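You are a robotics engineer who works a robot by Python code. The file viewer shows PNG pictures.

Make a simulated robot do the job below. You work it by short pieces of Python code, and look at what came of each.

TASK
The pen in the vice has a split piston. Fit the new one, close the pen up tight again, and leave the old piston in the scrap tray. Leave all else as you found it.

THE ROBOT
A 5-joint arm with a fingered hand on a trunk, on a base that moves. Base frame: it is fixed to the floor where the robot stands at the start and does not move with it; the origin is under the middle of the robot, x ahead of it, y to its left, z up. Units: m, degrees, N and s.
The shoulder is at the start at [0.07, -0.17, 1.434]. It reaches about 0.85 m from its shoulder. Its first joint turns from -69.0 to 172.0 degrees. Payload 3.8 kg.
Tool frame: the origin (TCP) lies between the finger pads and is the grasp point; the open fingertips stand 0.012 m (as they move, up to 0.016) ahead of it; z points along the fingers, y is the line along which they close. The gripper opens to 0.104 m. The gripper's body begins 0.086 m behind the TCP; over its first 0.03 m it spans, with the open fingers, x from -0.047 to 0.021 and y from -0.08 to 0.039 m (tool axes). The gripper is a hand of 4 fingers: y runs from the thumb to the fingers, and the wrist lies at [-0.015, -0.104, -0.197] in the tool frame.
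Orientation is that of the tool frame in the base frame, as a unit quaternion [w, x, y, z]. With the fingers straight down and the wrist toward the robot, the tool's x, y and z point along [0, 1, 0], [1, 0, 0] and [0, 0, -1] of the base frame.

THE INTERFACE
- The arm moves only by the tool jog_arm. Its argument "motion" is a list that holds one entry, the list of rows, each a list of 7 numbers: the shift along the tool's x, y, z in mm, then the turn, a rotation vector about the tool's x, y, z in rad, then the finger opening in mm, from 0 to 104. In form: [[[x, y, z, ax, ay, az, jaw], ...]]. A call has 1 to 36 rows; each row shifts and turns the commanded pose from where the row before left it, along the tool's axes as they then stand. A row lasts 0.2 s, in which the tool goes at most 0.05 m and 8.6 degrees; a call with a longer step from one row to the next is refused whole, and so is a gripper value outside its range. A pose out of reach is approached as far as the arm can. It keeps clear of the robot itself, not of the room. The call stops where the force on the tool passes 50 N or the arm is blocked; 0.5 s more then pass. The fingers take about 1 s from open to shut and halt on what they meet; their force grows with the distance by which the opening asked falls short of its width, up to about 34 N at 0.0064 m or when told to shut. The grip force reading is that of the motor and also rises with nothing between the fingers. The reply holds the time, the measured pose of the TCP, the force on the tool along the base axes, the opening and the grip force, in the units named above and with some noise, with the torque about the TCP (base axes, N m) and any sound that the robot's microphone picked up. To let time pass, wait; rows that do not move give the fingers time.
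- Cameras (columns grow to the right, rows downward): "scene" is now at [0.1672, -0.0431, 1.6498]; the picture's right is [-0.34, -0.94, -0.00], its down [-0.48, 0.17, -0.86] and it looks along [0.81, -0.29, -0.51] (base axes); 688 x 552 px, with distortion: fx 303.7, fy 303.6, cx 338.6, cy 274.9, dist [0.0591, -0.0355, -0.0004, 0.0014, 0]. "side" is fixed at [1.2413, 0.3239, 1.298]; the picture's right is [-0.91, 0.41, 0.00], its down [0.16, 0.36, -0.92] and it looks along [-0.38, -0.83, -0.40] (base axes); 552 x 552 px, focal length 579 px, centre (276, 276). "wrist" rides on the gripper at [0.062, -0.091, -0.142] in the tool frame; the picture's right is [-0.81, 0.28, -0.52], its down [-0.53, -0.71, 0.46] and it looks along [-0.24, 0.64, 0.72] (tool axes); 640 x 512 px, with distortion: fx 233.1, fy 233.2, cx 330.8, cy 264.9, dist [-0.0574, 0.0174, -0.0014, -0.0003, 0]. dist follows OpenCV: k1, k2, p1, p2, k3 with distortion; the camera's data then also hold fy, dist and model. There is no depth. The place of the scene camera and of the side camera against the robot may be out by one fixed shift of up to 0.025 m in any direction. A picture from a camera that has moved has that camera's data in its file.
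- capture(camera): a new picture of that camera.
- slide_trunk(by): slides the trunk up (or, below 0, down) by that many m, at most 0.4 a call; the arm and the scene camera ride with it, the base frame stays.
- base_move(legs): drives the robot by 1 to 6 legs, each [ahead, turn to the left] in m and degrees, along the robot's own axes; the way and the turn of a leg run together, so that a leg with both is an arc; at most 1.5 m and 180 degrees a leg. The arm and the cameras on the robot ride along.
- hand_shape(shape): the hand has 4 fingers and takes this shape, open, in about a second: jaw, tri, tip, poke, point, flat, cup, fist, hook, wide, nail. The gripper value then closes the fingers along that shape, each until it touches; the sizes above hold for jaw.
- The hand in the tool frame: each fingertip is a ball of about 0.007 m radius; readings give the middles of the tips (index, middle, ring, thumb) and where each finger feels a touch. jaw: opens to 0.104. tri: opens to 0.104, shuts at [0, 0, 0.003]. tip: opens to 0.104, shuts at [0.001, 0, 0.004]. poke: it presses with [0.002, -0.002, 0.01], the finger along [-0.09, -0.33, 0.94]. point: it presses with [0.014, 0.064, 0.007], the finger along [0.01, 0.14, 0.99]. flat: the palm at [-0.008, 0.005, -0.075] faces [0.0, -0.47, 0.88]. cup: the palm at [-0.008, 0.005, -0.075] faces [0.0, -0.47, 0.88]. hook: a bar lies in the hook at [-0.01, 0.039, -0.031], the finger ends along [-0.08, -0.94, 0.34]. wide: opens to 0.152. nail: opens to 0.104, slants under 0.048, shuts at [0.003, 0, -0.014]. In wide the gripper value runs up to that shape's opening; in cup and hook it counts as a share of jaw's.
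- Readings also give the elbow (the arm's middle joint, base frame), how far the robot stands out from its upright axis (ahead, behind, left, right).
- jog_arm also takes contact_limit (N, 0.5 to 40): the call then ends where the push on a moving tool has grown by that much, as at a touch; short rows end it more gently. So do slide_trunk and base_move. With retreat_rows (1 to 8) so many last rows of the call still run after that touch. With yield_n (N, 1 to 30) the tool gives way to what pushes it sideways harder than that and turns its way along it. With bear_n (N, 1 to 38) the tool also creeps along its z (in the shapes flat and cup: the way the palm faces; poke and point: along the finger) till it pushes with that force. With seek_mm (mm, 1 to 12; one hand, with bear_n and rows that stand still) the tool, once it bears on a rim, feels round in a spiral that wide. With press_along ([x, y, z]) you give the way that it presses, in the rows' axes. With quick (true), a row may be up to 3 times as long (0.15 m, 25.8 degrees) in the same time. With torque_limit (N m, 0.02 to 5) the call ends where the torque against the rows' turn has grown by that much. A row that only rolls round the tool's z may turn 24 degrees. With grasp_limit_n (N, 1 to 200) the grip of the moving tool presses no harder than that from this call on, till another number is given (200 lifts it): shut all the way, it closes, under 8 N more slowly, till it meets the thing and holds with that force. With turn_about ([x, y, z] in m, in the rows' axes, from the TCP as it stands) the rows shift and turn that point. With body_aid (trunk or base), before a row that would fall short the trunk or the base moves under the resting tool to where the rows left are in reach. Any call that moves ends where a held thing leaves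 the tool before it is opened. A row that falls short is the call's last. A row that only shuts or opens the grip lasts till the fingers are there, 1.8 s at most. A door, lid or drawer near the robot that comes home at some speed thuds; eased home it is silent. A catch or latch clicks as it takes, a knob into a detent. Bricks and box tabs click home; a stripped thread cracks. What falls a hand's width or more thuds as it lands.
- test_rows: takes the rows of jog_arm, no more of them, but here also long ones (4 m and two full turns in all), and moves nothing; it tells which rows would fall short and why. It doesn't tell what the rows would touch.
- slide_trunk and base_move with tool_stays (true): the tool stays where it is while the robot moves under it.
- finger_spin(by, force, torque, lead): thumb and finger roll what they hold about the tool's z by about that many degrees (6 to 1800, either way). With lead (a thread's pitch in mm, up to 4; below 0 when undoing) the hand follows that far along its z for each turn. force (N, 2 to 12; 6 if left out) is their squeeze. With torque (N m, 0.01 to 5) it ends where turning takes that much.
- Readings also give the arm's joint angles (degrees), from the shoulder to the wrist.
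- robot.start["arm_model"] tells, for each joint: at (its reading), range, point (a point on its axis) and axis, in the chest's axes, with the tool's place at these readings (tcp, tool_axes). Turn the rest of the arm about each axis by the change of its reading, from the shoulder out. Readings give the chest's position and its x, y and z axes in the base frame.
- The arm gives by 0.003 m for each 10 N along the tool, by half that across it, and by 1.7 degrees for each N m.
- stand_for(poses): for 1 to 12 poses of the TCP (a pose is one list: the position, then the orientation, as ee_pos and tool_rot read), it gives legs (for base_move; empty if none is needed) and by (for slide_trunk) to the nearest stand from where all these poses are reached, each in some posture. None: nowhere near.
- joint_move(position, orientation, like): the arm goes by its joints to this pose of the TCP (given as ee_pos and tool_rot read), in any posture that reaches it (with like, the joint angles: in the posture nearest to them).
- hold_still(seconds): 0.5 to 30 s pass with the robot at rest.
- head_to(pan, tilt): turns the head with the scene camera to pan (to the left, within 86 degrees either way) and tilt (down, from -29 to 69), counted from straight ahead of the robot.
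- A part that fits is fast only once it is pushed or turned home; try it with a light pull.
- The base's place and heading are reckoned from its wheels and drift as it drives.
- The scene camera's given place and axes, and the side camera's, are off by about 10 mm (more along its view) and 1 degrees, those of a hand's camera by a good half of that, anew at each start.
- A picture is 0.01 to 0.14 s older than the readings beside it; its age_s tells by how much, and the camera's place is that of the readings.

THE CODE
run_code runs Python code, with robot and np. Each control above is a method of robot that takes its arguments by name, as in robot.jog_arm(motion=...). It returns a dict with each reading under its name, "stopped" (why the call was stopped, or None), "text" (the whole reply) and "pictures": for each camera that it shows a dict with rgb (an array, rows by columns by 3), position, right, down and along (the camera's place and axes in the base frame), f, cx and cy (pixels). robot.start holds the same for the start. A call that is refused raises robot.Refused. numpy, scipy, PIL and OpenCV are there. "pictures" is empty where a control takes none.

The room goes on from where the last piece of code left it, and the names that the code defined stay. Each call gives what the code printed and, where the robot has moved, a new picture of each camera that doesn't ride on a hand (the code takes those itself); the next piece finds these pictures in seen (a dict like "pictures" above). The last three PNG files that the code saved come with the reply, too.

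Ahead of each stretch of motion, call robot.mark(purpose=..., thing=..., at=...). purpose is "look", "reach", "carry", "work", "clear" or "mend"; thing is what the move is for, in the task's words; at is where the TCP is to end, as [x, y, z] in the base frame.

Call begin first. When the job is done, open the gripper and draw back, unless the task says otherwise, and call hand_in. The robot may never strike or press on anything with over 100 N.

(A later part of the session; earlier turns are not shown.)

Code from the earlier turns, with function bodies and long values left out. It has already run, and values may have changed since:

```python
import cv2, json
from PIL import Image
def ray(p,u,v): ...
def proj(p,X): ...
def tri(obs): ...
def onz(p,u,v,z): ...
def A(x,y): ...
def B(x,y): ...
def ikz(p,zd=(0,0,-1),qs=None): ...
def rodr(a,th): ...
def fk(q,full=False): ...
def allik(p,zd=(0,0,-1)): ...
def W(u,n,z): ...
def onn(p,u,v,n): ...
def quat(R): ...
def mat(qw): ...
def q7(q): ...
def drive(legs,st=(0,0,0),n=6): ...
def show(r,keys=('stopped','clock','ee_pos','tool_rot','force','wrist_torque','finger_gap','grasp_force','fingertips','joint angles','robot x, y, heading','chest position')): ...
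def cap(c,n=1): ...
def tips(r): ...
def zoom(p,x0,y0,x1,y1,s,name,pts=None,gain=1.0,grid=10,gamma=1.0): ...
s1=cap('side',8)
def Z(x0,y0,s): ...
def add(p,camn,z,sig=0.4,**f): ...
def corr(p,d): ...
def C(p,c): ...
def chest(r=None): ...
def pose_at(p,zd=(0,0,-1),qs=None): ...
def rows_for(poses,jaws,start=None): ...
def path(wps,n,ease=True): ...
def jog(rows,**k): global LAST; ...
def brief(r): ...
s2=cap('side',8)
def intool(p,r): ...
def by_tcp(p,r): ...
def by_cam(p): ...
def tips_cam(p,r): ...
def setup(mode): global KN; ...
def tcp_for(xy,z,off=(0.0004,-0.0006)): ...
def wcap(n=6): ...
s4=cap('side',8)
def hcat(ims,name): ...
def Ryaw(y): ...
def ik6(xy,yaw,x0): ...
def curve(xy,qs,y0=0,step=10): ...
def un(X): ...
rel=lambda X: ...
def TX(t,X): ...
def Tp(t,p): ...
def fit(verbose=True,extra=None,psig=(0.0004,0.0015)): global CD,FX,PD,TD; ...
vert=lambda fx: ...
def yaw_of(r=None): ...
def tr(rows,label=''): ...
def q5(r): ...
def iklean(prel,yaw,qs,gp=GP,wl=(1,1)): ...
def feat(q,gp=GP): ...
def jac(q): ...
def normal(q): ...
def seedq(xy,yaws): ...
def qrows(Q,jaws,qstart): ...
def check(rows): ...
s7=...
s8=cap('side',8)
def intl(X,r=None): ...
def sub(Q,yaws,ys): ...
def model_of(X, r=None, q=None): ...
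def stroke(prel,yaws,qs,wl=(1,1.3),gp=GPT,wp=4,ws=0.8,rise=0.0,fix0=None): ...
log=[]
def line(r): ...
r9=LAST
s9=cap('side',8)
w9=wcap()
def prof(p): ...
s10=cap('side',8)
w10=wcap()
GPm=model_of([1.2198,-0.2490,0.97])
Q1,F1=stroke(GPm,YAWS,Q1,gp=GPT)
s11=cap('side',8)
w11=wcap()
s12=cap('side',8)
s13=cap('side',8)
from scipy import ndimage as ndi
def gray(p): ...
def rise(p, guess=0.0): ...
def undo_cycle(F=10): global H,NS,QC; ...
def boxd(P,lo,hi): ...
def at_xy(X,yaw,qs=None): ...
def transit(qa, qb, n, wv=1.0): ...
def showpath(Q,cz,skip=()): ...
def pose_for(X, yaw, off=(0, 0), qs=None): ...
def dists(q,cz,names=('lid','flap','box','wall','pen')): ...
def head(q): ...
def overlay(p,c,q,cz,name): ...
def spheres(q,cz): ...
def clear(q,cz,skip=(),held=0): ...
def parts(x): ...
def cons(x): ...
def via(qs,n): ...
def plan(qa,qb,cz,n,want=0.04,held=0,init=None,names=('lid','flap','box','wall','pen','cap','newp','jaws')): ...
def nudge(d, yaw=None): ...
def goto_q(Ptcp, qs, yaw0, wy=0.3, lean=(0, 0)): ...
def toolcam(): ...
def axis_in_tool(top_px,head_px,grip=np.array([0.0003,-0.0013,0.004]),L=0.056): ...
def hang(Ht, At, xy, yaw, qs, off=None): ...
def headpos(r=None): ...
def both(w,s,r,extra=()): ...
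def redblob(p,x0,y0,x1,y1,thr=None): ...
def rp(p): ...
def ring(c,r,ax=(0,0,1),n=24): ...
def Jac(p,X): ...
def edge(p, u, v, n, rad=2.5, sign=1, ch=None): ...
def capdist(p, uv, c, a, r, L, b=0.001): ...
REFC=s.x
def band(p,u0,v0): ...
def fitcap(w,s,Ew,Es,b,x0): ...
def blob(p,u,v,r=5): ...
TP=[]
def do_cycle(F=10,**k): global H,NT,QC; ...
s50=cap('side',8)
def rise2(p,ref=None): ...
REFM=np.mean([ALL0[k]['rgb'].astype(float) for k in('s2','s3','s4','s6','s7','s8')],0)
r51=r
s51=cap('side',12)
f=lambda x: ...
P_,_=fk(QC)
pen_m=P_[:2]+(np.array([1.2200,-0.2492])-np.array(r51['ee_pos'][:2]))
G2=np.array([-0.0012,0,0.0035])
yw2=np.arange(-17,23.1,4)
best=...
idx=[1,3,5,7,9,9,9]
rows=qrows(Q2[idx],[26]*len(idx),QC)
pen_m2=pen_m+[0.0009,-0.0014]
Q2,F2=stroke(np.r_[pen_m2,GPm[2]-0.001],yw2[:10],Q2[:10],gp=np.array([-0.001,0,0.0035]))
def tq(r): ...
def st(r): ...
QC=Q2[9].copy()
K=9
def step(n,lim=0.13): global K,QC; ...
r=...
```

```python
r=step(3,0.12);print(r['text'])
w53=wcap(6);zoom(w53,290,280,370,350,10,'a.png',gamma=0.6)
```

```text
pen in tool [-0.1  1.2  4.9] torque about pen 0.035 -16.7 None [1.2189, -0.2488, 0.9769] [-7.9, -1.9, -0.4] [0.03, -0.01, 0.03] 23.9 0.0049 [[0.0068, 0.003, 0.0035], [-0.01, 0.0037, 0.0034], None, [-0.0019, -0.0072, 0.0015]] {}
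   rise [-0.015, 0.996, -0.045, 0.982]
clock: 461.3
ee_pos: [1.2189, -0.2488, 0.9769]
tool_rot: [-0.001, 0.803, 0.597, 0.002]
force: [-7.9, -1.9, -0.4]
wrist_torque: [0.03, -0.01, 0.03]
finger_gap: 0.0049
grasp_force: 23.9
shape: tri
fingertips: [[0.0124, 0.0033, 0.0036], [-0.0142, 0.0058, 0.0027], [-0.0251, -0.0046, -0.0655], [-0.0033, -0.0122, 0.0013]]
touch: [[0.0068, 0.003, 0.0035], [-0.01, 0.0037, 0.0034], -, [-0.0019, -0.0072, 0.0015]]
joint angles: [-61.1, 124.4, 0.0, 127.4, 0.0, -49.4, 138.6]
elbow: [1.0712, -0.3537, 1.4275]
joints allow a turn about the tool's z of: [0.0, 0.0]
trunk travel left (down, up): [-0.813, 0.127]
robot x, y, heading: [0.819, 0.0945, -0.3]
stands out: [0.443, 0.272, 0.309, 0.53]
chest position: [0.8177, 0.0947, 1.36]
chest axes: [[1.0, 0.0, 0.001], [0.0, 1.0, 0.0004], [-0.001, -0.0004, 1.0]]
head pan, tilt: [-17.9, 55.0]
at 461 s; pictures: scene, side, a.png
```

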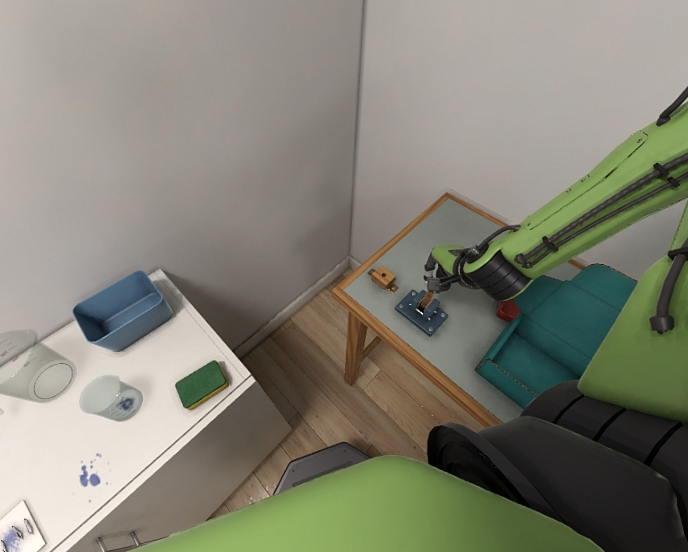

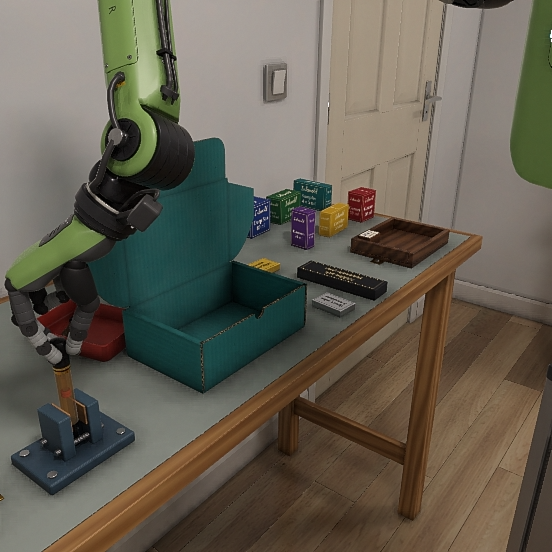

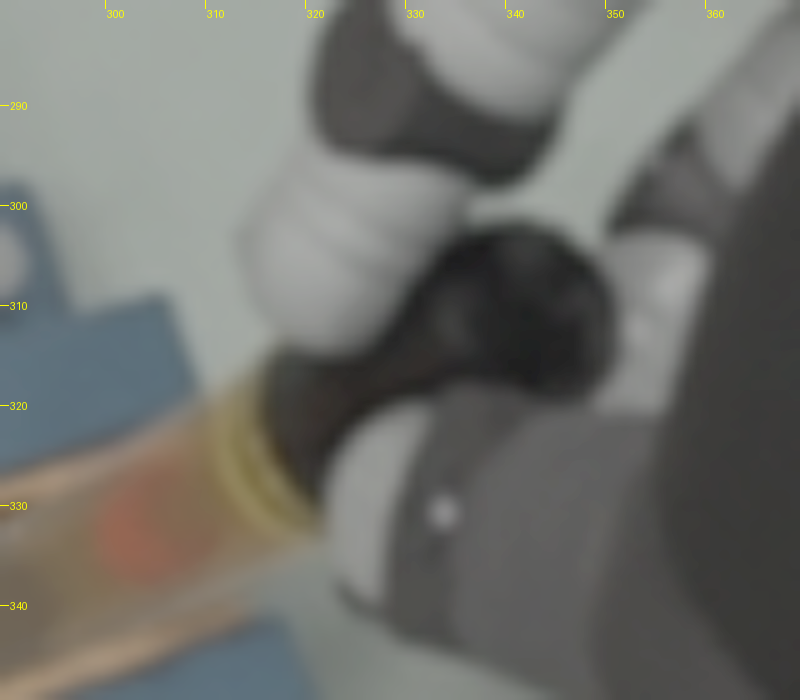

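```python
for nm,r_ in (('r9',r9),('w9',w9['r']),('w10',w10['r']),('w11',w11['r'])):
    print(nm,r_['clock'],r_['shape'],r_['fingertips'],end=' ');st(r_)
print(len(log))
s53=cap('side',24)
hcat([zoom(s,48,358,74,378,13,None,gamma=0.8,grid=0) for s in (REFM.astype(np.uint8),TP[-1],s51,s53)],'b.png')
def gapprof(s):
    I=(s['rgb'] if isinstance(s,dict) else s).astype(float)[...,0]
    uu,vv=np.meshgrid(np.arange(55,64.1,0.5),np.arange(-4,7,0.5));vb=368.9-0.022*(uu-57.5)**2
    return ndi.map_coordinates(I,[vb+vv,uu],order=3).mean(1)
for nm,s in (('ref',REFM),('s10',s10),('s11',s11),('s12',s12),('s13',s13),('TP-2',TP[-2]),('TP-1',TP[-1]),('s50',s50),('s51',s51),('s53',s53)):
    g=gapprof(s);print(nm.ljust(5),np.round(g/g[-5:].mean()*100).astype(int).tolist())
```

```text
r9 43.8 tip [[0.0021, 0.0066, 0.0031], [-0.0086, -0.0025, -0.0589], [-0.0247, -0.0038, -0.0666], [0.0027, -0.0098, 0.0014]] pen in tool [-7.  -0.5  5.1] torque about pen -0.015 47.0 None [1.2152, -0.2438, 0.9768] [-7.4, 9.4, -0.1] [0.08, 0.0, -0.01] 19.9 0.0098 [[-0.001, 0.0034, 0.0035], None, None, [-0.0007, -0.0071, 0.0014]] {}
w9 43.8 tip [[0.0021, 0.0066, 0.0031], [-0.0086, -0.0025, -0.0589], [-0.0247, -0.0038, -0.0666], [0.0027, -0.0098, 0.0014]] pen in tool [-7.  -0.5  5.1] torque about pen -0.015 47.0 None [1.2152, -0.2438, 0.9768] [-7.4, 9.4, -0.1] [0.08, 0.0, -0.01] 19.9 0.0098 [[-0.001, 0.0034, 0.0035], None, None, [-0.0007, -0.0071, 0.0014]] {}
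w10 50.8 tri [[0.0081, 0.0566, 0.0042], [-0.0096, 0.0541, 0.0045], [-0.0257, -0.0064, -0.0543], [-0.0003, -0.0588, 0.0014]] pen in tool [ 1.  -2.9 22.5] torque about pen 0.008 -16.7 None [1.2222, -0.2511, 0.9945] [-0.7, -0.3, 0.6] [0.03, 0.02, 0.01] 0.0 0.1009 None {}
w11 57.5 tri [[0.0105, 0.0073, 0.0047], [-0.0077, 0.0089, 0.0044], [-0.0249, -0.0059, -0.0618], [0.0011, -0.0138, 0.0022]] pen in tool [ 0.3 -1.8  3. ] torque about pen -0.058 -16.9 None [1.2216, -0.25, 0.975] [2.0, 0.4, 0.5] [-0.14, -0.1, -0.06] 34.2 0.0069 [[0.0062, 0.0049, 0.003], [-0.0051, 0.0057, 0.0066], None, [0.0013, -0.0097, 0.0019]] {'mean force': [1.01, -0.16, 0.01]}
0
ref   [25, 25, 25, 24, 23, 22, 35, 73, 119, 138, 121, 80, 46, 55, 94, 121, 123, 116, 110, 100, 90, 84]
s10   [25, 25, 25, 25, 23, 22, 33, 71, 116, 136, 118, 77, 44, 53, 94, 122, 124, 117, 110, 100, 89, 84]
s11   [23, 23, 24, 23, 22, 21, 33, 71, 117, 137, 119, 77, 44, 53, 93, 120, 122, 115, 109, 100, 90, 85]
s12   [26, 24, 26, 24, 18, 17, 31, 68, 109, 124, 105, 68, 40, 53, 94, 121, 121, 114, 108, 100, 91, 86]
s13   [25, 26, 25, 24, 23, 30, 53, 92, 125, 124, 90, 51, 35, 57, 101, 126, 125, 116, 110, 100, 89, 84]
TP-2  [23, 24, 24, 23, 22, 31, 57, 97, 129, 125, 90, 50, 33, 54, 95, 120, 119, 111, 105, 100, 93, 91]
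TP-1  [24, 24, 24, 23, 21, 22, 39, 77, 116, 124, 99, 61, 38, 54, 95, 119, 118, 111, 106, 100, 93, 90]
s50   [24, 24, 24, 23, 22, 22, 35, 73, 116, 131, 111, 71, 41, 52, 92, 118, 119, 111, 106, 100, 93, 90]
s51   [24, 24, 24, 23, 22, 22, 36, 73, 117, 133, 113, 72, 42, 53, 93, 120, 120, 113, 106, 99, 92, 89]
s53   [18, 19, 19, 19, 19, 19, 32, 70, 116, 135, 118, 76, 42, 51, 91, 117, 119, 112, 106, 99, 93, 90]
at 461 s; pictures: b.png
```

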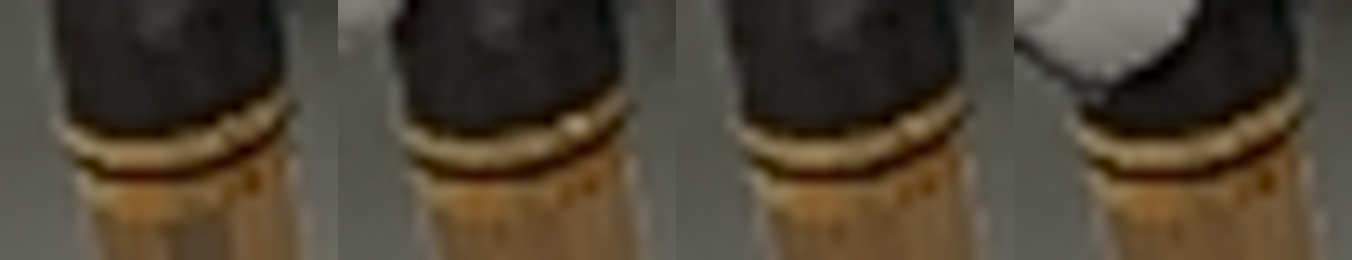

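```python
idx=[0,2,4,6,6]
r=jog(qrows(Q2[idx],[26]*len(idx),QC));QC=Q2[6].copy();st(r);print(q5(r),QC.round(1))
s54=cap('side',16);print(rise2(s54))
pt=intl([1.22,-0.2492,0.972])[:2]
if np.linalg.norm(pt-[-0.8,0])<1.5:
    Qn=np.array([Q2[6],(Q2[4]+Q2[5])/2,Q2[3],(Q2[1]+Q2[2])/2,Q2[0]])
    r=jog(qrows(Qn,[0]*5,QC),grasp_limit_n=200,torque_limit=0.11);QC=q5(r) if r['stopped'] else Q2[0].copy();st(r);print(r['text'])
    s55=cap('side',16);print(rise2(s55));w55=wcap(6);zoom(w55,290,280,370,350,10,'a.png',gamma=0.6)
```

```text
pen in tool [-1.2 -0.6  6. ] torque about pen 0.01 7.6 None [1.2207, -0.248, 0.978] [0.0, 0.3, -0.3] [-0.03, -0.02, 0.01] 0.0 0.0262 None {}
[-53.3 111.7 120.6 -24.9 106.4] [-53.3 111.1 120.8 -25.5 106. ]
[0.005, 0.993, -0.1, 0.974]
pen in tool [-2.7 -0.9  3.8] torque about pen 0.065 -16.7 None [1.2216, -0.2469, 0.9758] [-0.8, 1.8, -0.2] [-0.02, -0.04, 0.06] 25.6 0.0053 [[0.0037, 0.0029, 0.0025], [-0.0057, 0.0075, 0.0055], None, [-0.0047, -0.0098, 0.002]] {}
clock: 465.5
ee_pos: [1.2216, -0.2469, 0.9758]
tool_rot: [-0.001, 0.802, 0.597, 0.0]
force: [-0.8, 1.8, -0.2]
wrist_torque: [-0.02, -0.04, 0.06]
finger_gap: 0.0053
grasp_force: 25.6
shape: tri
fingertips: [[0.0076, 0.0059, 0.003], [-0.0065, 0.0102, 0.0049], [-0.0246, -0.0063, -0.0629], [-0.0029, -0.0139, 0.0037]]
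touch: [[0.0037, 0.0029, 0.0025], [-0.0057, 0.0075, 0.0055], -, [-0.0047, -0.0098, 0.002]]
joint angles: [-61.3, 125.3, 0.0, 127.3, 0.0, -49.4, 139.4]
elbow: [1.0736, -0.3498, 1.4287]
joints allow a turn about the tool's z of: [0.0, 0.0]
trunk travel left (down, up): [-0.813, 0.127]
robot x, y, heading: [0.8191, 0.0945, -0.3]
stands out: [0.451, 0.272, 0.309, 0.527]
chest position: [0.8203, 0.0946, 1.3603]
chest axes: [[1.0, 0.0001, 0.0], [-0.0001, 1.0, 0.0001], [0.0, -0.0001, 1.0]]
head pan, tilt: [-17.9, 55.0]
[-0.005, 0.996, -0.075, 0.979]
at 466 s; pictures: scene, side, a.png
```

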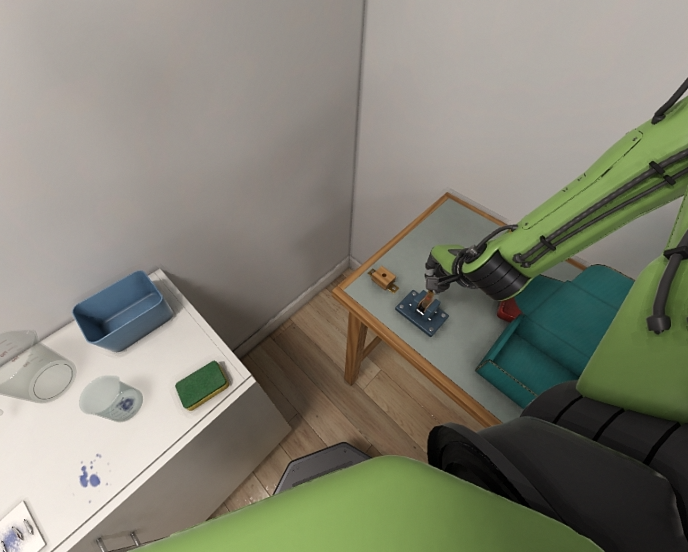

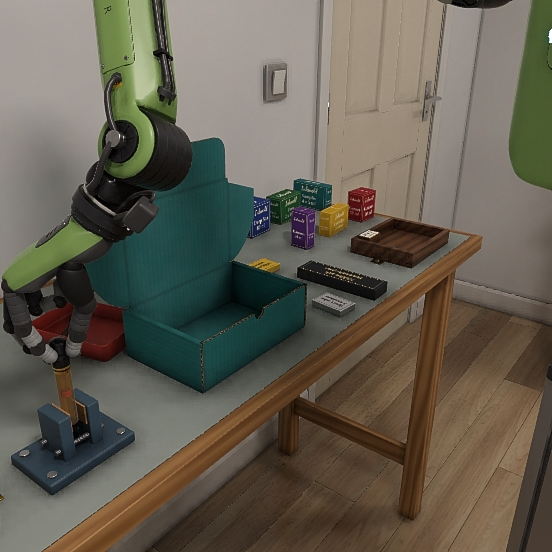

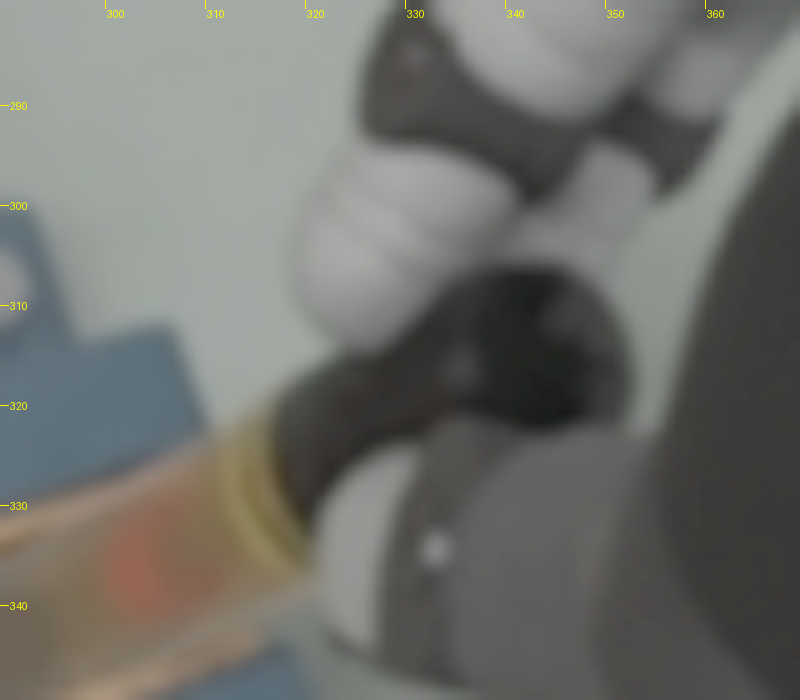

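```python
s56=cap('side',32)
def bandprof(s):
    I=(s['rgb'] if isinstance(s,dict) else s).astype(float).mean(2)
    uu,vv=np.meshgrid(np.arange(53,70,1.0),np.arange(-0.5,1.6,0.5));vb=368.9-0.024*(uu-57.5)**2
    return ndi.map_coordinates(I,[vb+vv,uu],order=3).mean(0)
L_=(('s2',s2),('s4',s4),('s7',s7),('s8',s8),('s9',s9),('s10',s10),('s11',s11),('s12',s12),('TP-1',TP[-1]),('s50',s50),('s51',s51),('s53',s53),('s54',s54),('s55',s55),('s56',s56))
for nm,s in L_:
    g=bandprof(s);print(nm.ljust(5),np.round(g/g[3:8].mean()*100).astype(int).tolist())
for nm,s in L_:
    g=gapprof(s);print(nm.ljust(5),np.round(g/g[14:18].mean()*100).astype(int).tolist()[4:18])
hcat([zoom(s,48,358,74,378,11,None,gamma=0.8,grid=0) for s in (s8,s11,s51,s54,s56)],'b.png')
```

```text
s2    [107, 102, 85, 105, 101, 100, 98, 95, 88, 89, 94, 99, 81, 79, 82, 94, 54]
s4    [105, 101, 86, 105, 102, 100, 99, 95, 88, 88, 92, 94, 77, 73, 76, 89, 54]
s7    [106, 101, 86, 106, 101, 99, 99, 95, 88, 90, 92, 101, 78, 80, 89, 95, 65]
s8    [101, 98, 87, 105, 101, 99, 99, 95, 88, 89, 93, 100, 75, 74, 83, 89, 61]
s9    [102, 96, 81, 101, 98, 108, 99, 94, 85, 85, 83, 83, 57, 80, 85, 83, 55]
s10   [102, 98, 83, 103, 102, 104, 99, 92, 88, 87, 88, 88, 61, 83, 83, 84, 58]
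s11   [97, 93, 80, 99, 97, 108, 100, 97, 86, 86, 87, 82, 61, 84, 83, 83, 56]
s12   [113, 98, 82, 89, 94, 109, 113, 95, 97, 102, 103, 101, 81, 121, 96, 88, 70]
TP-1  [100, 94, 89, 100, 99, 108, 97, 95, 95, 99, 107, 82, 84, 115, 75, 75, 66]
s50   [98, 83, 80, 96, 99, 110, 104, 91, 90, 90, 89, 84, 71, 102, 84, 77, 64]
s51   [92, 83, 84, 96, 101, 106, 106, 90, 90, 87, 90, 82, 71, 98, 81, 74, 62]
s53   [99, 95, 82, 104, 97, 104, 99, 96, 85, 87, 96, 103, 83, 87, 82, 91, 67]
s54   [96, 100, 71, 89, 95, 105, 108, 103, 91, 93, 96, 99, 77, 89, 94, 95, 67]
s55   [98, 98, 81, 93, 99, 107, 102, 98, 87, 89, 99, 106, 83, 87, 92, 91, 66]
s56   [99, 98, 81, 93, 99, 107, 102, 98, 87, 89, 99, 106, 83, 87, 92, 91, 65]
s2    [21, 20, 31, 64, 104, 121, 106, 70, 40, 48, 83, 107, 108, 102]
s4    [20, 19, 30, 63, 103, 121, 106, 70, 40, 48, 83, 107, 108, 102]
s7    [21, 20, 31, 64, 104, 121, 106, 70, 40, 48, 83, 107, 108, 102]
s8    [20, 20, 31, 64, 105, 121, 106, 70, 40, 48, 83, 107, 108, 102]
s9    [15, 15, 27, 61, 103, 121, 106, 68, 38, 47, 83, 107, 108, 102]
s10   [21, 19, 29, 62, 102, 119, 104, 68, 39, 47, 82, 107, 108, 102]
s11   [20, 19, 29, 63, 104, 122, 106, 69, 39, 47, 82, 107, 109, 103]
s12   [16, 15, 28, 61, 97, 110, 94, 60, 36, 47, 84, 107, 108, 101]
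TP-1  [19, 20, 35, 70, 105, 112, 89, 55, 34, 49, 86, 108, 107, 100]
s50   [20, 20, 32, 67, 106, 119, 101, 65, 38, 47, 83, 107, 108, 101]
s51   [20, 20, 32, 66, 105, 119, 101, 65, 38, 48, 83, 107, 108, 101]
s53   [17, 17, 29, 64, 106, 123, 107, 69, 38, 46, 83, 107, 108, 102]
s54   [19, 18, 29, 63, 104, 120, 103, 66, 38, 47, 82, 107, 108, 102]
s55   [20, 19, 30, 65, 107, 123, 106, 68, 38, 47, 82, 107, 109, 102]
s56   [20, 19, 30, 65, 107, 123, 106, 68, 38, 47, 82, 107, 109, 102]
at 466 s; pictures: b.png
```

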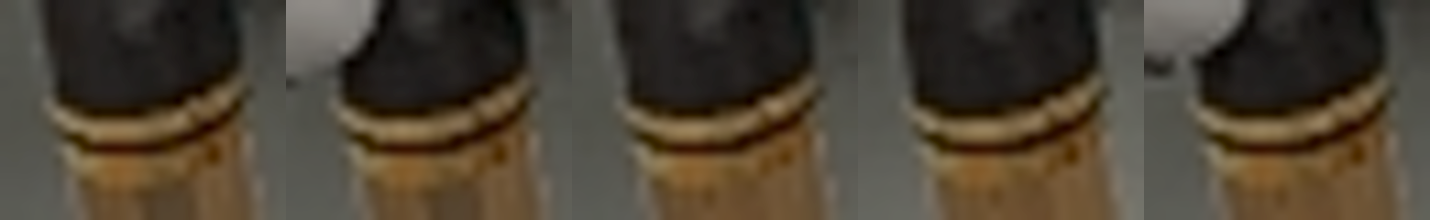

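```python
Q2,F2=stroke(np.r_[pen_m2,GPm[2]-0.0015],yw2[:8],Q2[:8],gp=np.array([-0.0004,-0.0003,0.0035]));print(F2[:,4:].round(1).T,Q2[0].round(1))
rows=qrows(np.r_[[QC],Q2[[1,3,5,7,7]]],[26]*5+[0],QC)
r=jog(rows,grasp_limit_n=16);QC=Q2[7].copy();st(r)
pt=intl([1.22,-0.2492,0.972])[:2]
if np.linalg.norm(pt-[-0.5,0])<2:
    Qn=np.array([Q2[7],Q2[6],(Q2[4]+Q2[5])/2,Q2[3],(Q2[1]+Q2[2])/2,Q2[0]])
    r=jog(qrows(Qn,[0]*6,QC),grasp_limit_n=200,torque_limit=0.10);QC=q5(r) if r['stopped'] else Q2[0].copy();st(r);print(r['text'])
    s57=cap('side',24);print(rise2(s57));w57=wcap(6);zoom(w57,290,280,370,350,10,'a.png',gamma=0.6)
    g=gapprof(s57);print(np.round(g/g[14:18].mean()*100).astype(int).tolist()[4:18]);g=bandprof(s57);print(np.round(g/g[3:8].mean()*100).astype(int).tolist())
```

```text
[[-0.1 -0.4 -0.4 -0.1  0.3  0.8  1.1  1.4]
 [ 0.1 -1.  -1.8 -2.3 -2.6 -2.5 -2.1 -1.5]] [-61.2 124.3 127.1 -49.5 138.6]
pen in tool [ 0.1 -1.4  3.6] torque about pen 0.021 11.3 None [1.2215, -0.2491, 0.9756] [-0.5, 0.9, 0.4] [-0.03, -0.05, 0.02] 11.3 0.0099 [[0.0044, 0.0045, 0.0047], [-0.0056, 0.0055, 0.0048], None, [0.0004, -0.0104, 0.0017]] {}
pen in tool [ 4.4 -0.8  3.1] torque about pen -0.05 -17.0 None [1.2195, -0.2537, 0.9751] [-8.5, -16.0, 0.5] [0.03, -0.08, -0.02] 34.2 0.0033 [[0.0078, 0.0052, 0.0039], [-0.0053, -0.0008, 0.0023], None, [-0.0038, -0.0061, 0.0003]] {}
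clock: 471.0
ee_pos: [1.2195, -0.2537, 0.9751]
tool_rot: [0.001, 0.804, 0.595, 0.001]
force: [-8.5, -16.0, 0.5]
wrist_torque: [0.03, -0.08, -0.02]
finger_gap: 0.0033
grasp_force: 34.2
shape: tri
fingertips: [[0.0092, 0.0105, 0.0044], [-0.0091, -0.0019, -0.0019], [-0.0244, -0.0043, -0.0655], [-0.006, -0.0089, 0.0]]
touch: [[0.0078, 0.0052, 0.0039], [-0.0053, -0.0008, 0.0023], -, [-0.0038, -0.0061, 0.0003]]
joint angles: [-61.2, 124.4, 0.0, 126.9, 0.0, -49.4, 138.6]
elbow: [1.071, -0.3543, 1.4265]
joints allow a turn about the tool's z of: [0.0, 0.0]
trunk travel left (down, up): [-0.813, 0.127]
robot x, y, heading: [0.8191, 0.0945, -0.3]
stands out: [0.442, 0.272, 0.309, 0.535]
chest position: [0.817, 0.0908, 1.3605]
chest axes: [[1.0, -0.0003, 0.0015], [0.0003, 1.0, 0.0037], [-0.0015, -0.0037, 1.0]]
head pan, tilt: [-17.9, 55.0]
[-0.02, 0.998, -0.05, 0.982]
[21, 20, 31, 65, 106, 123, 108, 71, 41, 48, 83, 107, 108, 103]
[102, 96, 84, 102, 101, 100, 101, 96, 88, 90, 95, 100, 82, 64, 87, 96, 66]
at 471 s; pictures: scene, side, a.png
```

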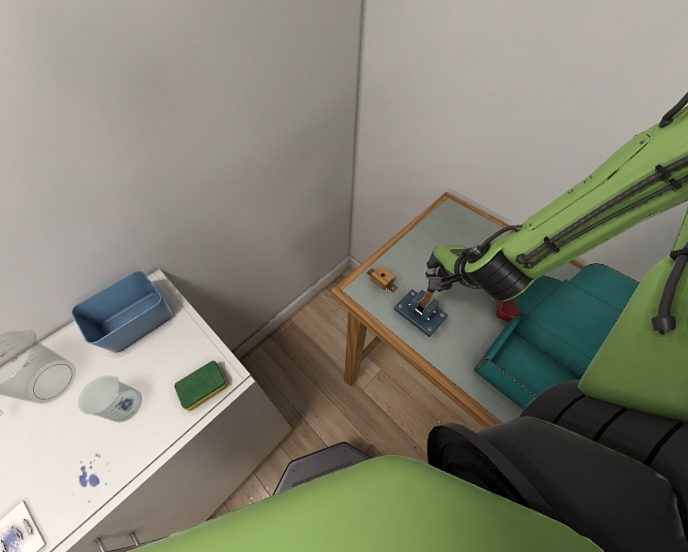

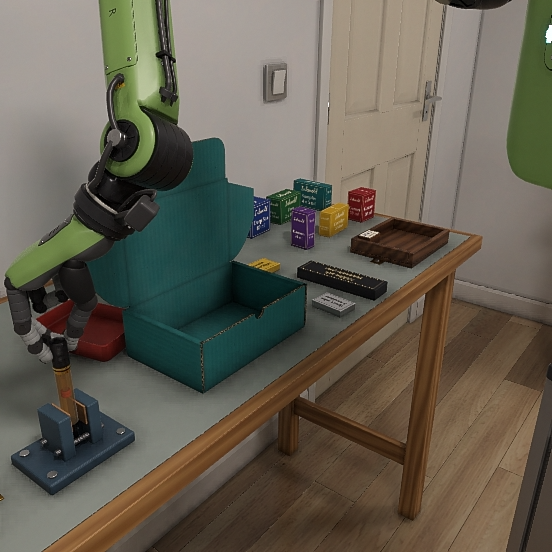

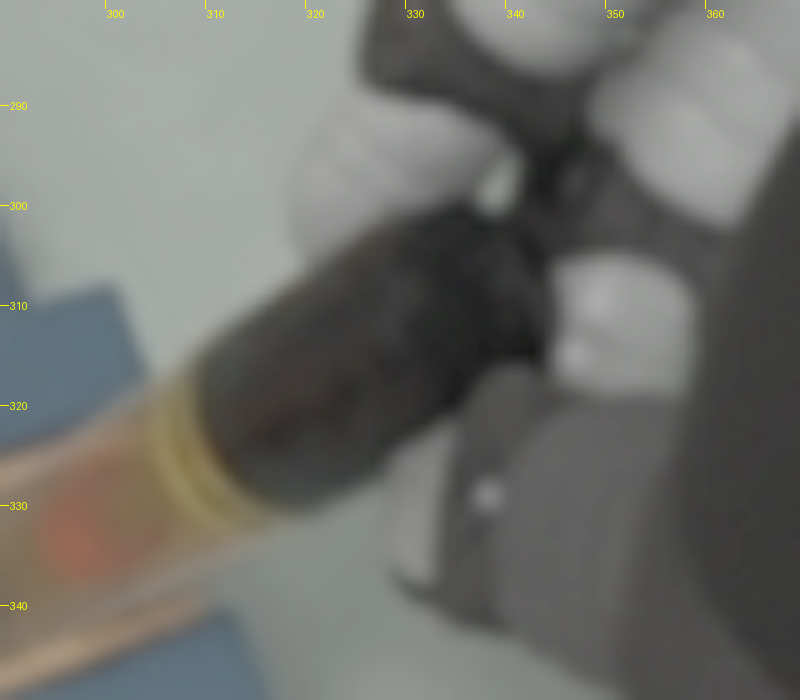

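```python
robot.mark(purpose='clear',thing='pen',at=[1.22,-0.249,1.095])
r=jog([[0,0,0,0,0,0,80]]);st(r)
LAST=robot.slide_trunk(by=0.118);line(LAST);print(LAST['chest position'],LAST['trunk travel left (down, up)'])
s58=cap('side',32);w58=wcap(10);c58=cap('scene',10)
print(rise2(s58));g=gapprof(s58);print(np.round(g/g[14:18].mean()*100).astype(int).tolist()[4:18]);g=bandprof(s58);print(np.round(g/g[3:8].mean()*100).astype(int).tolist())
hcat([zoom(s,5,290,145,500,5,None,gamma=0.7,grid=0) for s in (s1,s58)],'a.png')
Image.fromarray(w58['rgb']).resize((1280,1024),Image.BICUBIC).save('b.png')
d=np.abs(ndi.gaussian_filter(s58['rgb'].astype(float),(1,1,0))-ndi.gaussian_filter(robot.start['pictures']['side']['rgb'].astype(float),(1,1,0))).max(2)
hcat([Image.fromarray(robot.start['pictures']['side']['rgb']),Image.fromarray(s58['rgb']),Image.fromarray(np.clip(d*5,0,255).astype(np.uint8)).convert('RGB')],'c.png')
```

```text
pen in tool [ 5.6 -3.9  4.4] torque about pen 0.009 -17.6 None [1.222, -0.2557, 0.9764] [0.1, -0.8, 0.5] [0.02, -0.01, 0.01] 0.1 0.0811 None {'mean force': [-0.33, -1.15, -0.43]}
-17.6 None [1.2214, -0.2546, 1.0949] [0.8, 0.2, -0.1] [0.0, -0.01, 0.06] 0.2 0.0811 None {}
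[0.8186, 0.0944, 1.4784] [-0.931, 0.009]
[-0.015, 0.998, -0.115, 0.975]
[21, 19, 30, 64, 105, 121, 106, 69, 40, 48, 83, 107, 108, 102]
[108, 99, 85, 105, 103, 97, 101, 94, 87, 90, 93, 101, 80, 63, 84, 90, 59]
at 475 s; pictures: scene, side, a.png, b.png, c.png
```

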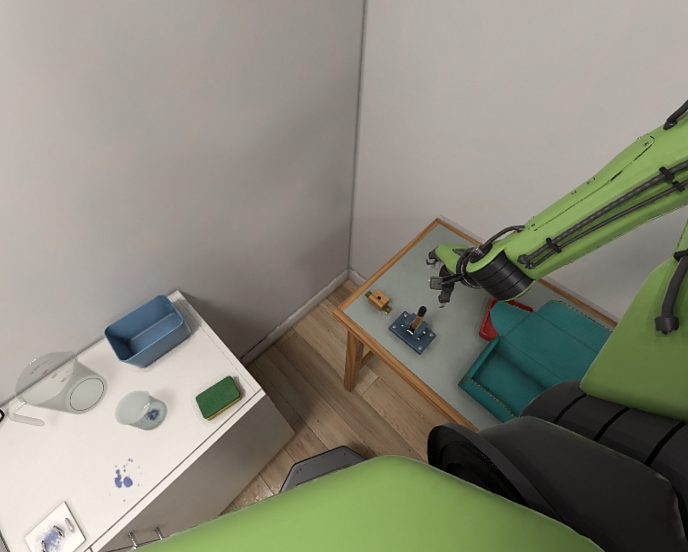

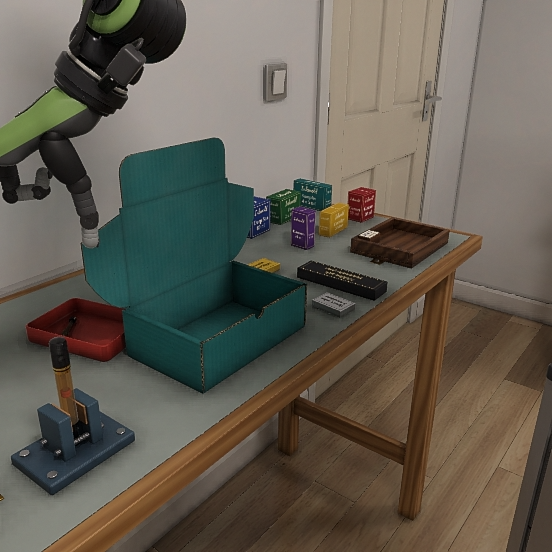

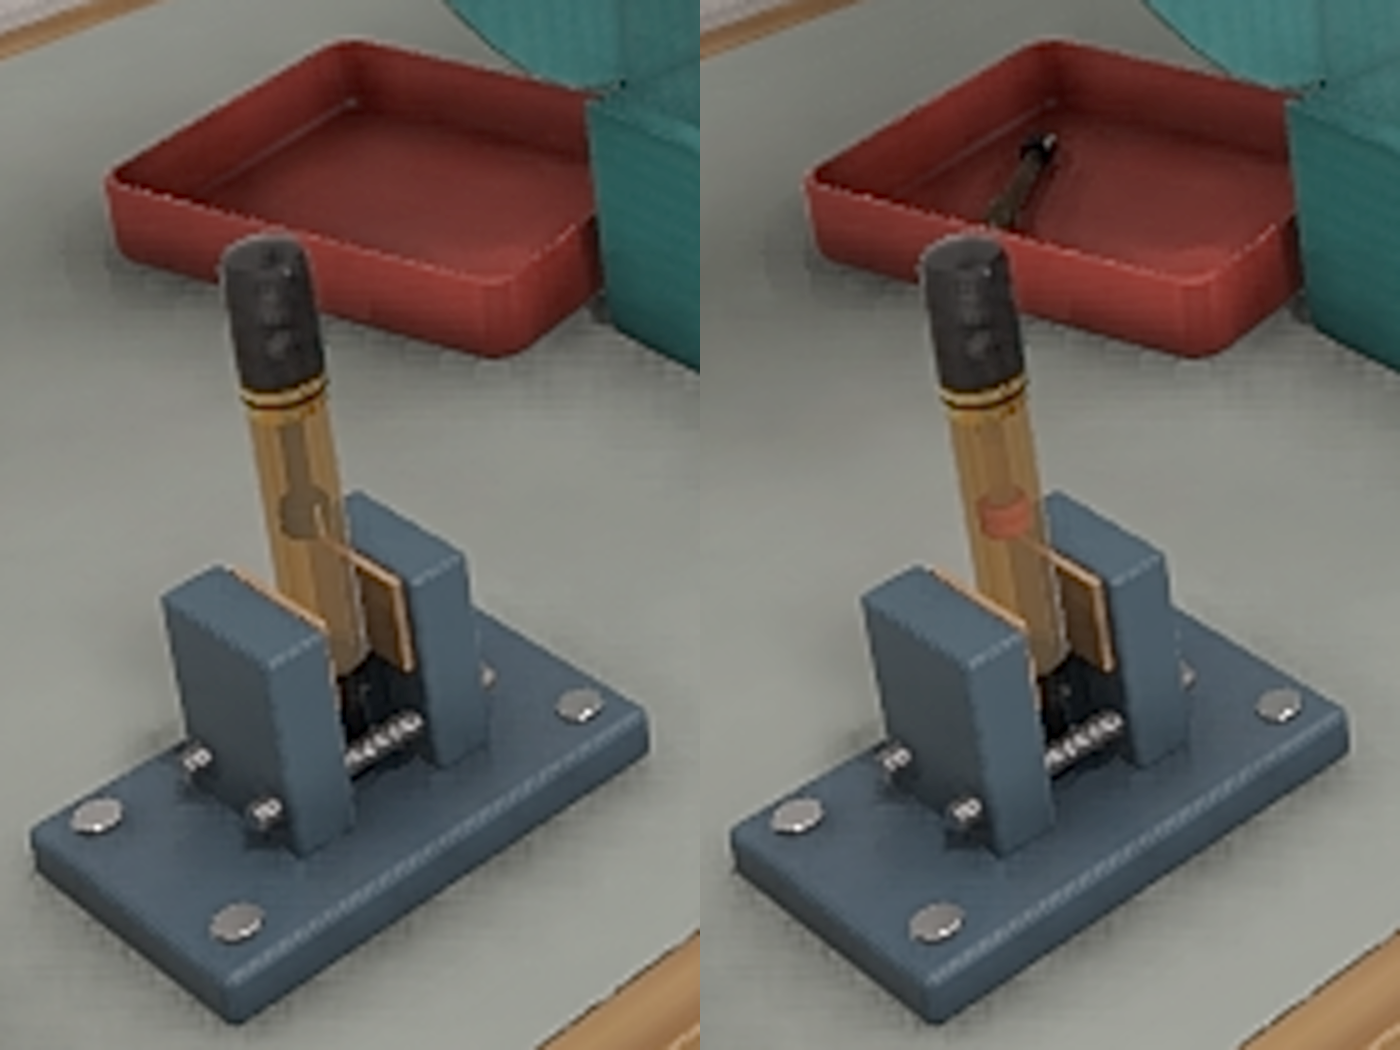

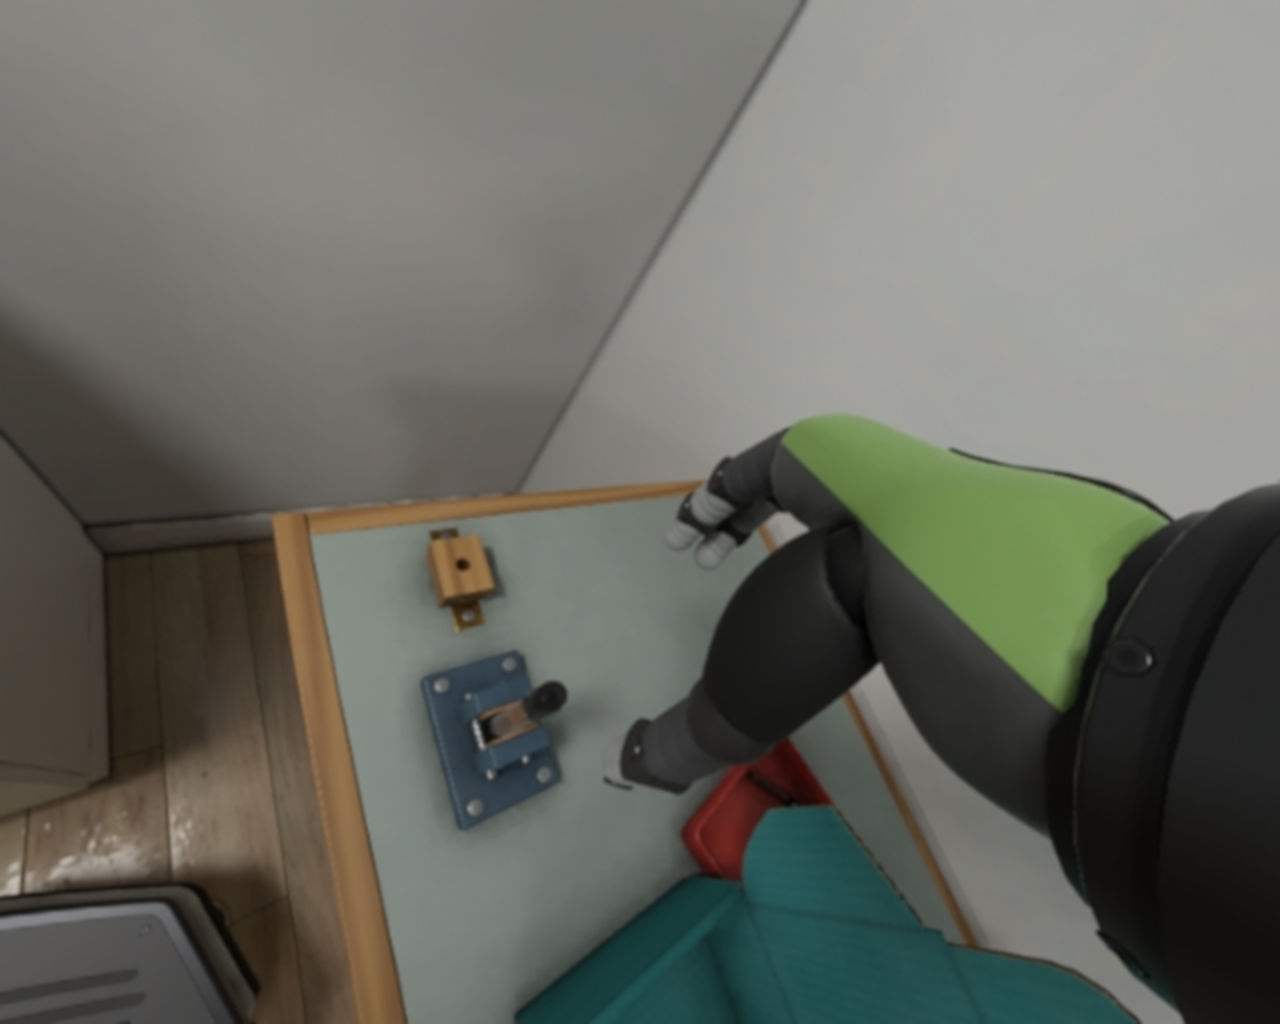

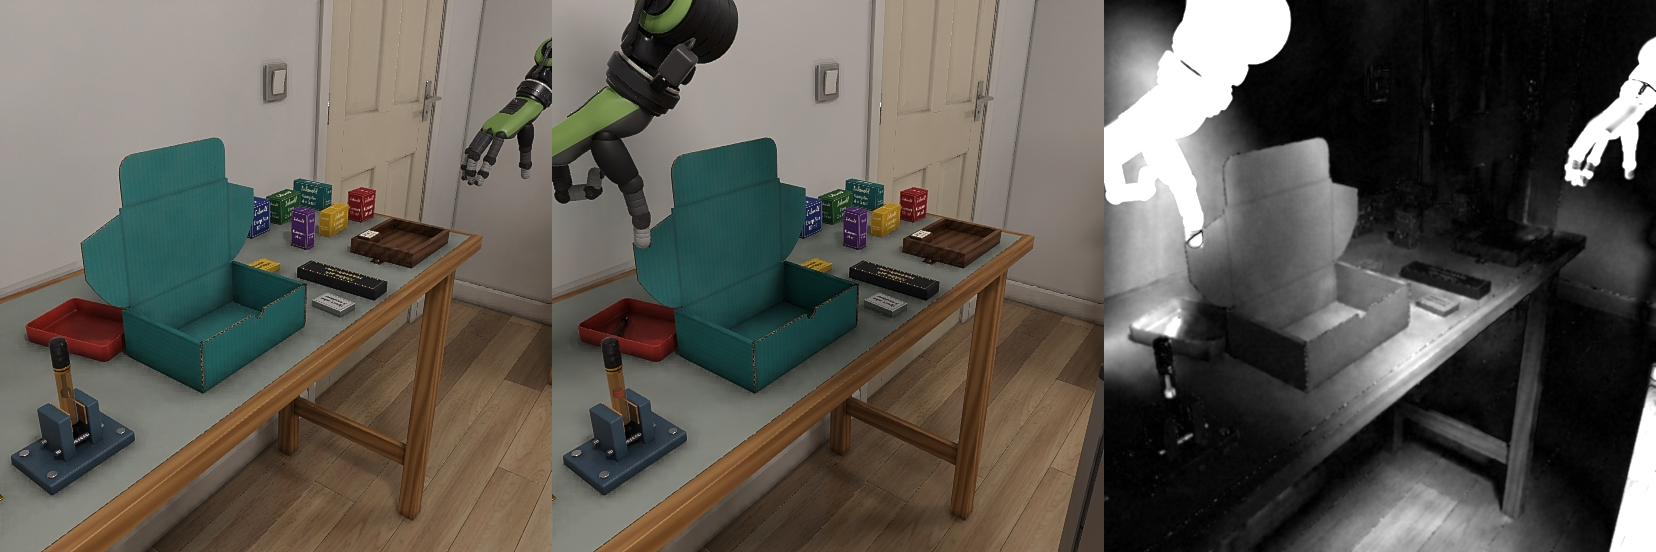

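```python
s59=cap('side',40)
zoom(s59,340,205,460,275,10,'a.png',grid=0,gamma=0.8)
zoom(robot.start['pictures']['scene'],0,0,688,552,2,'b.png',grid=0)
```

```text
at 475 s; pictures: a.png, b.png
```

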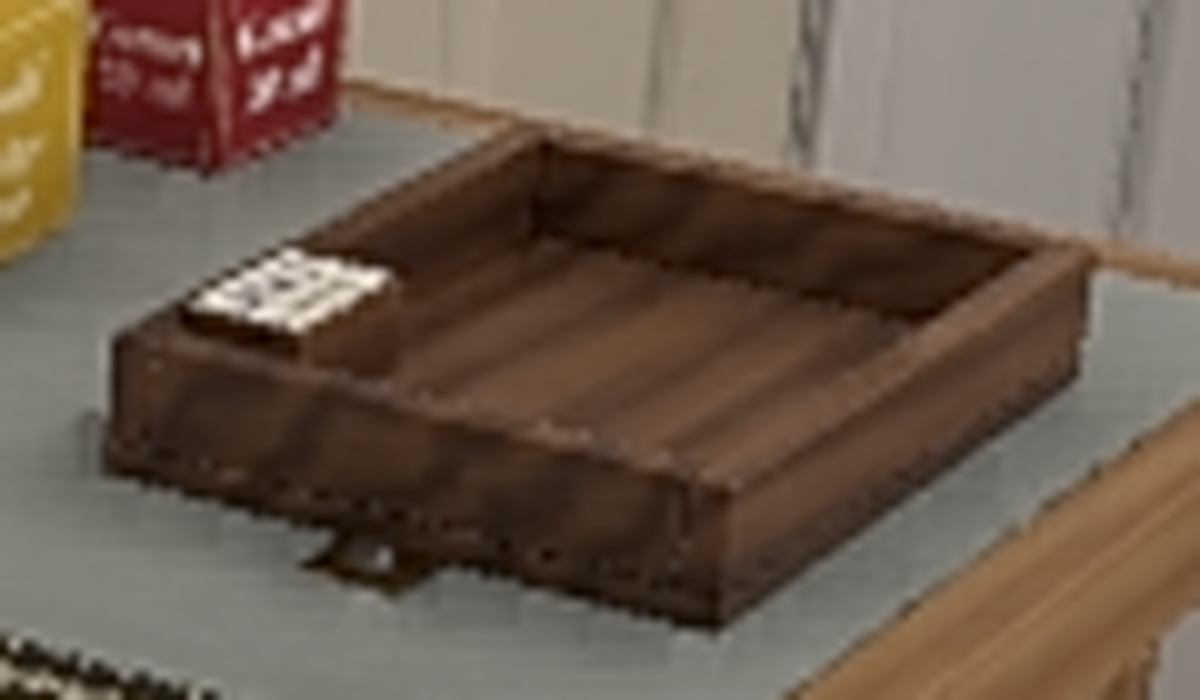

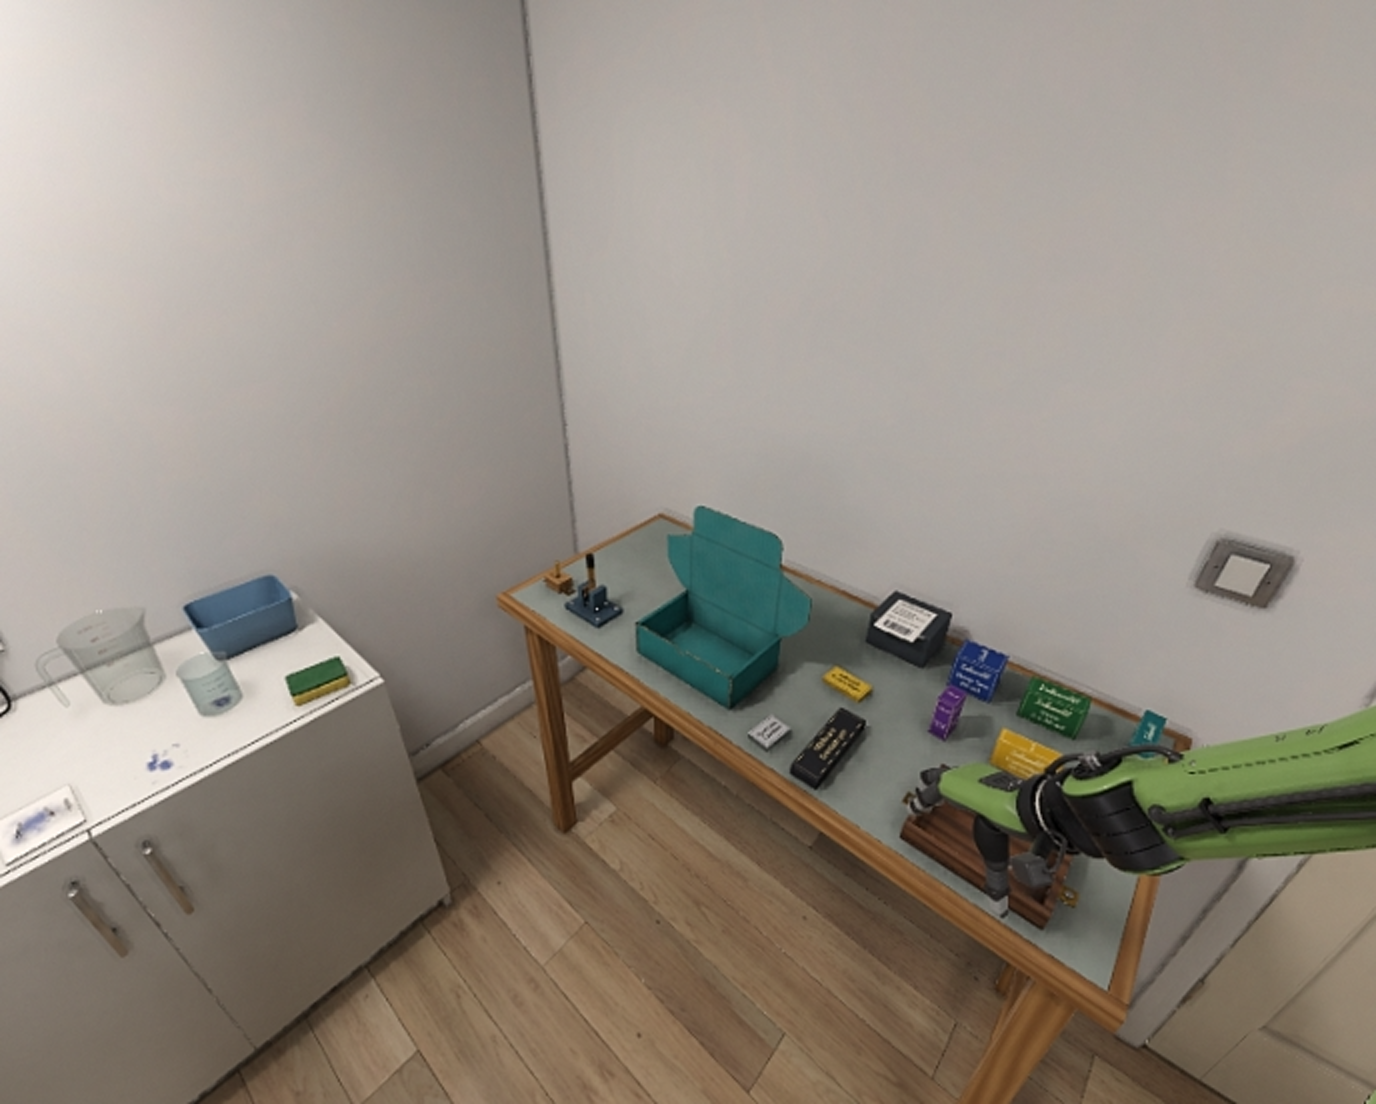

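```python
print(robot.start['pictures'].keys())
LB=onz(C(s59,'side'),369,233.5,0.865);print(LB)
ims=[]
cands=[('start_w',robot.start['pictures'].get('wrist')),('start_c',robot.start['pictures'].get('scene'))]+[(n,globals()[n]) for n in ('w1','c1','w2','c2','w3') if n in globals()]
for n,p in cands:
    if p is None: continue
    X=LB-p['position'];uv=proj(p,LB)[0];print(n,uv.round(0),round(float(np.linalg.norm(X)),2),round(float(X@p['along']),2))
if robot.start['pictures'].get('wrist') is not None: Image.fromarray(robot.start['pictures']['wrist']['rgb']).resize((1280,1024),Image.BICUBIC).save('a.png')
# rectify the label from the side picture
g=np.linspace(-0.03,0.03,480);XX,YY=np.meshgrid(g,g)
e_u=np.array([*(onz(C(s59,'side'),379,232.5,0.865)-onz(C(s59,'side'),369.5,238,0.865))[:2],0]);e_u/=np.linalg.norm(e_u);e_v=np.cross(e_u,[0,0,1])
uv=proj(C(s59,'side'),LB+XX.reshape(-1,1)*e_u+YY.reshape(-1,1)*e_v).astype(np.float32)
Image.fromarray(cv2.remap(s59['rgb'],uv[:,0].reshape(480,480),uv[:,1].reshape(480,480),cv2.INTER_CUBIC)).save('b.png')
```

```text
dict_keys(['scene', 'wrist', 'side'])
[ 0.5531 -0.6801  0.865 ]
start_w [400. 332.] 0.47 0.43
start_c [500. 405.] 1.08 0.9
w1 [600. 722.] 0.85 0.37
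c1 [693. 416.] 1.09 0.68
w2 [2814. 5401.] 0.86 0.2
c2 [693. 416.] 1.09 0.68
w3 [ 6736. 12344.] 0.84 0.16
at 475 s; pictures: a.png, b.png
```

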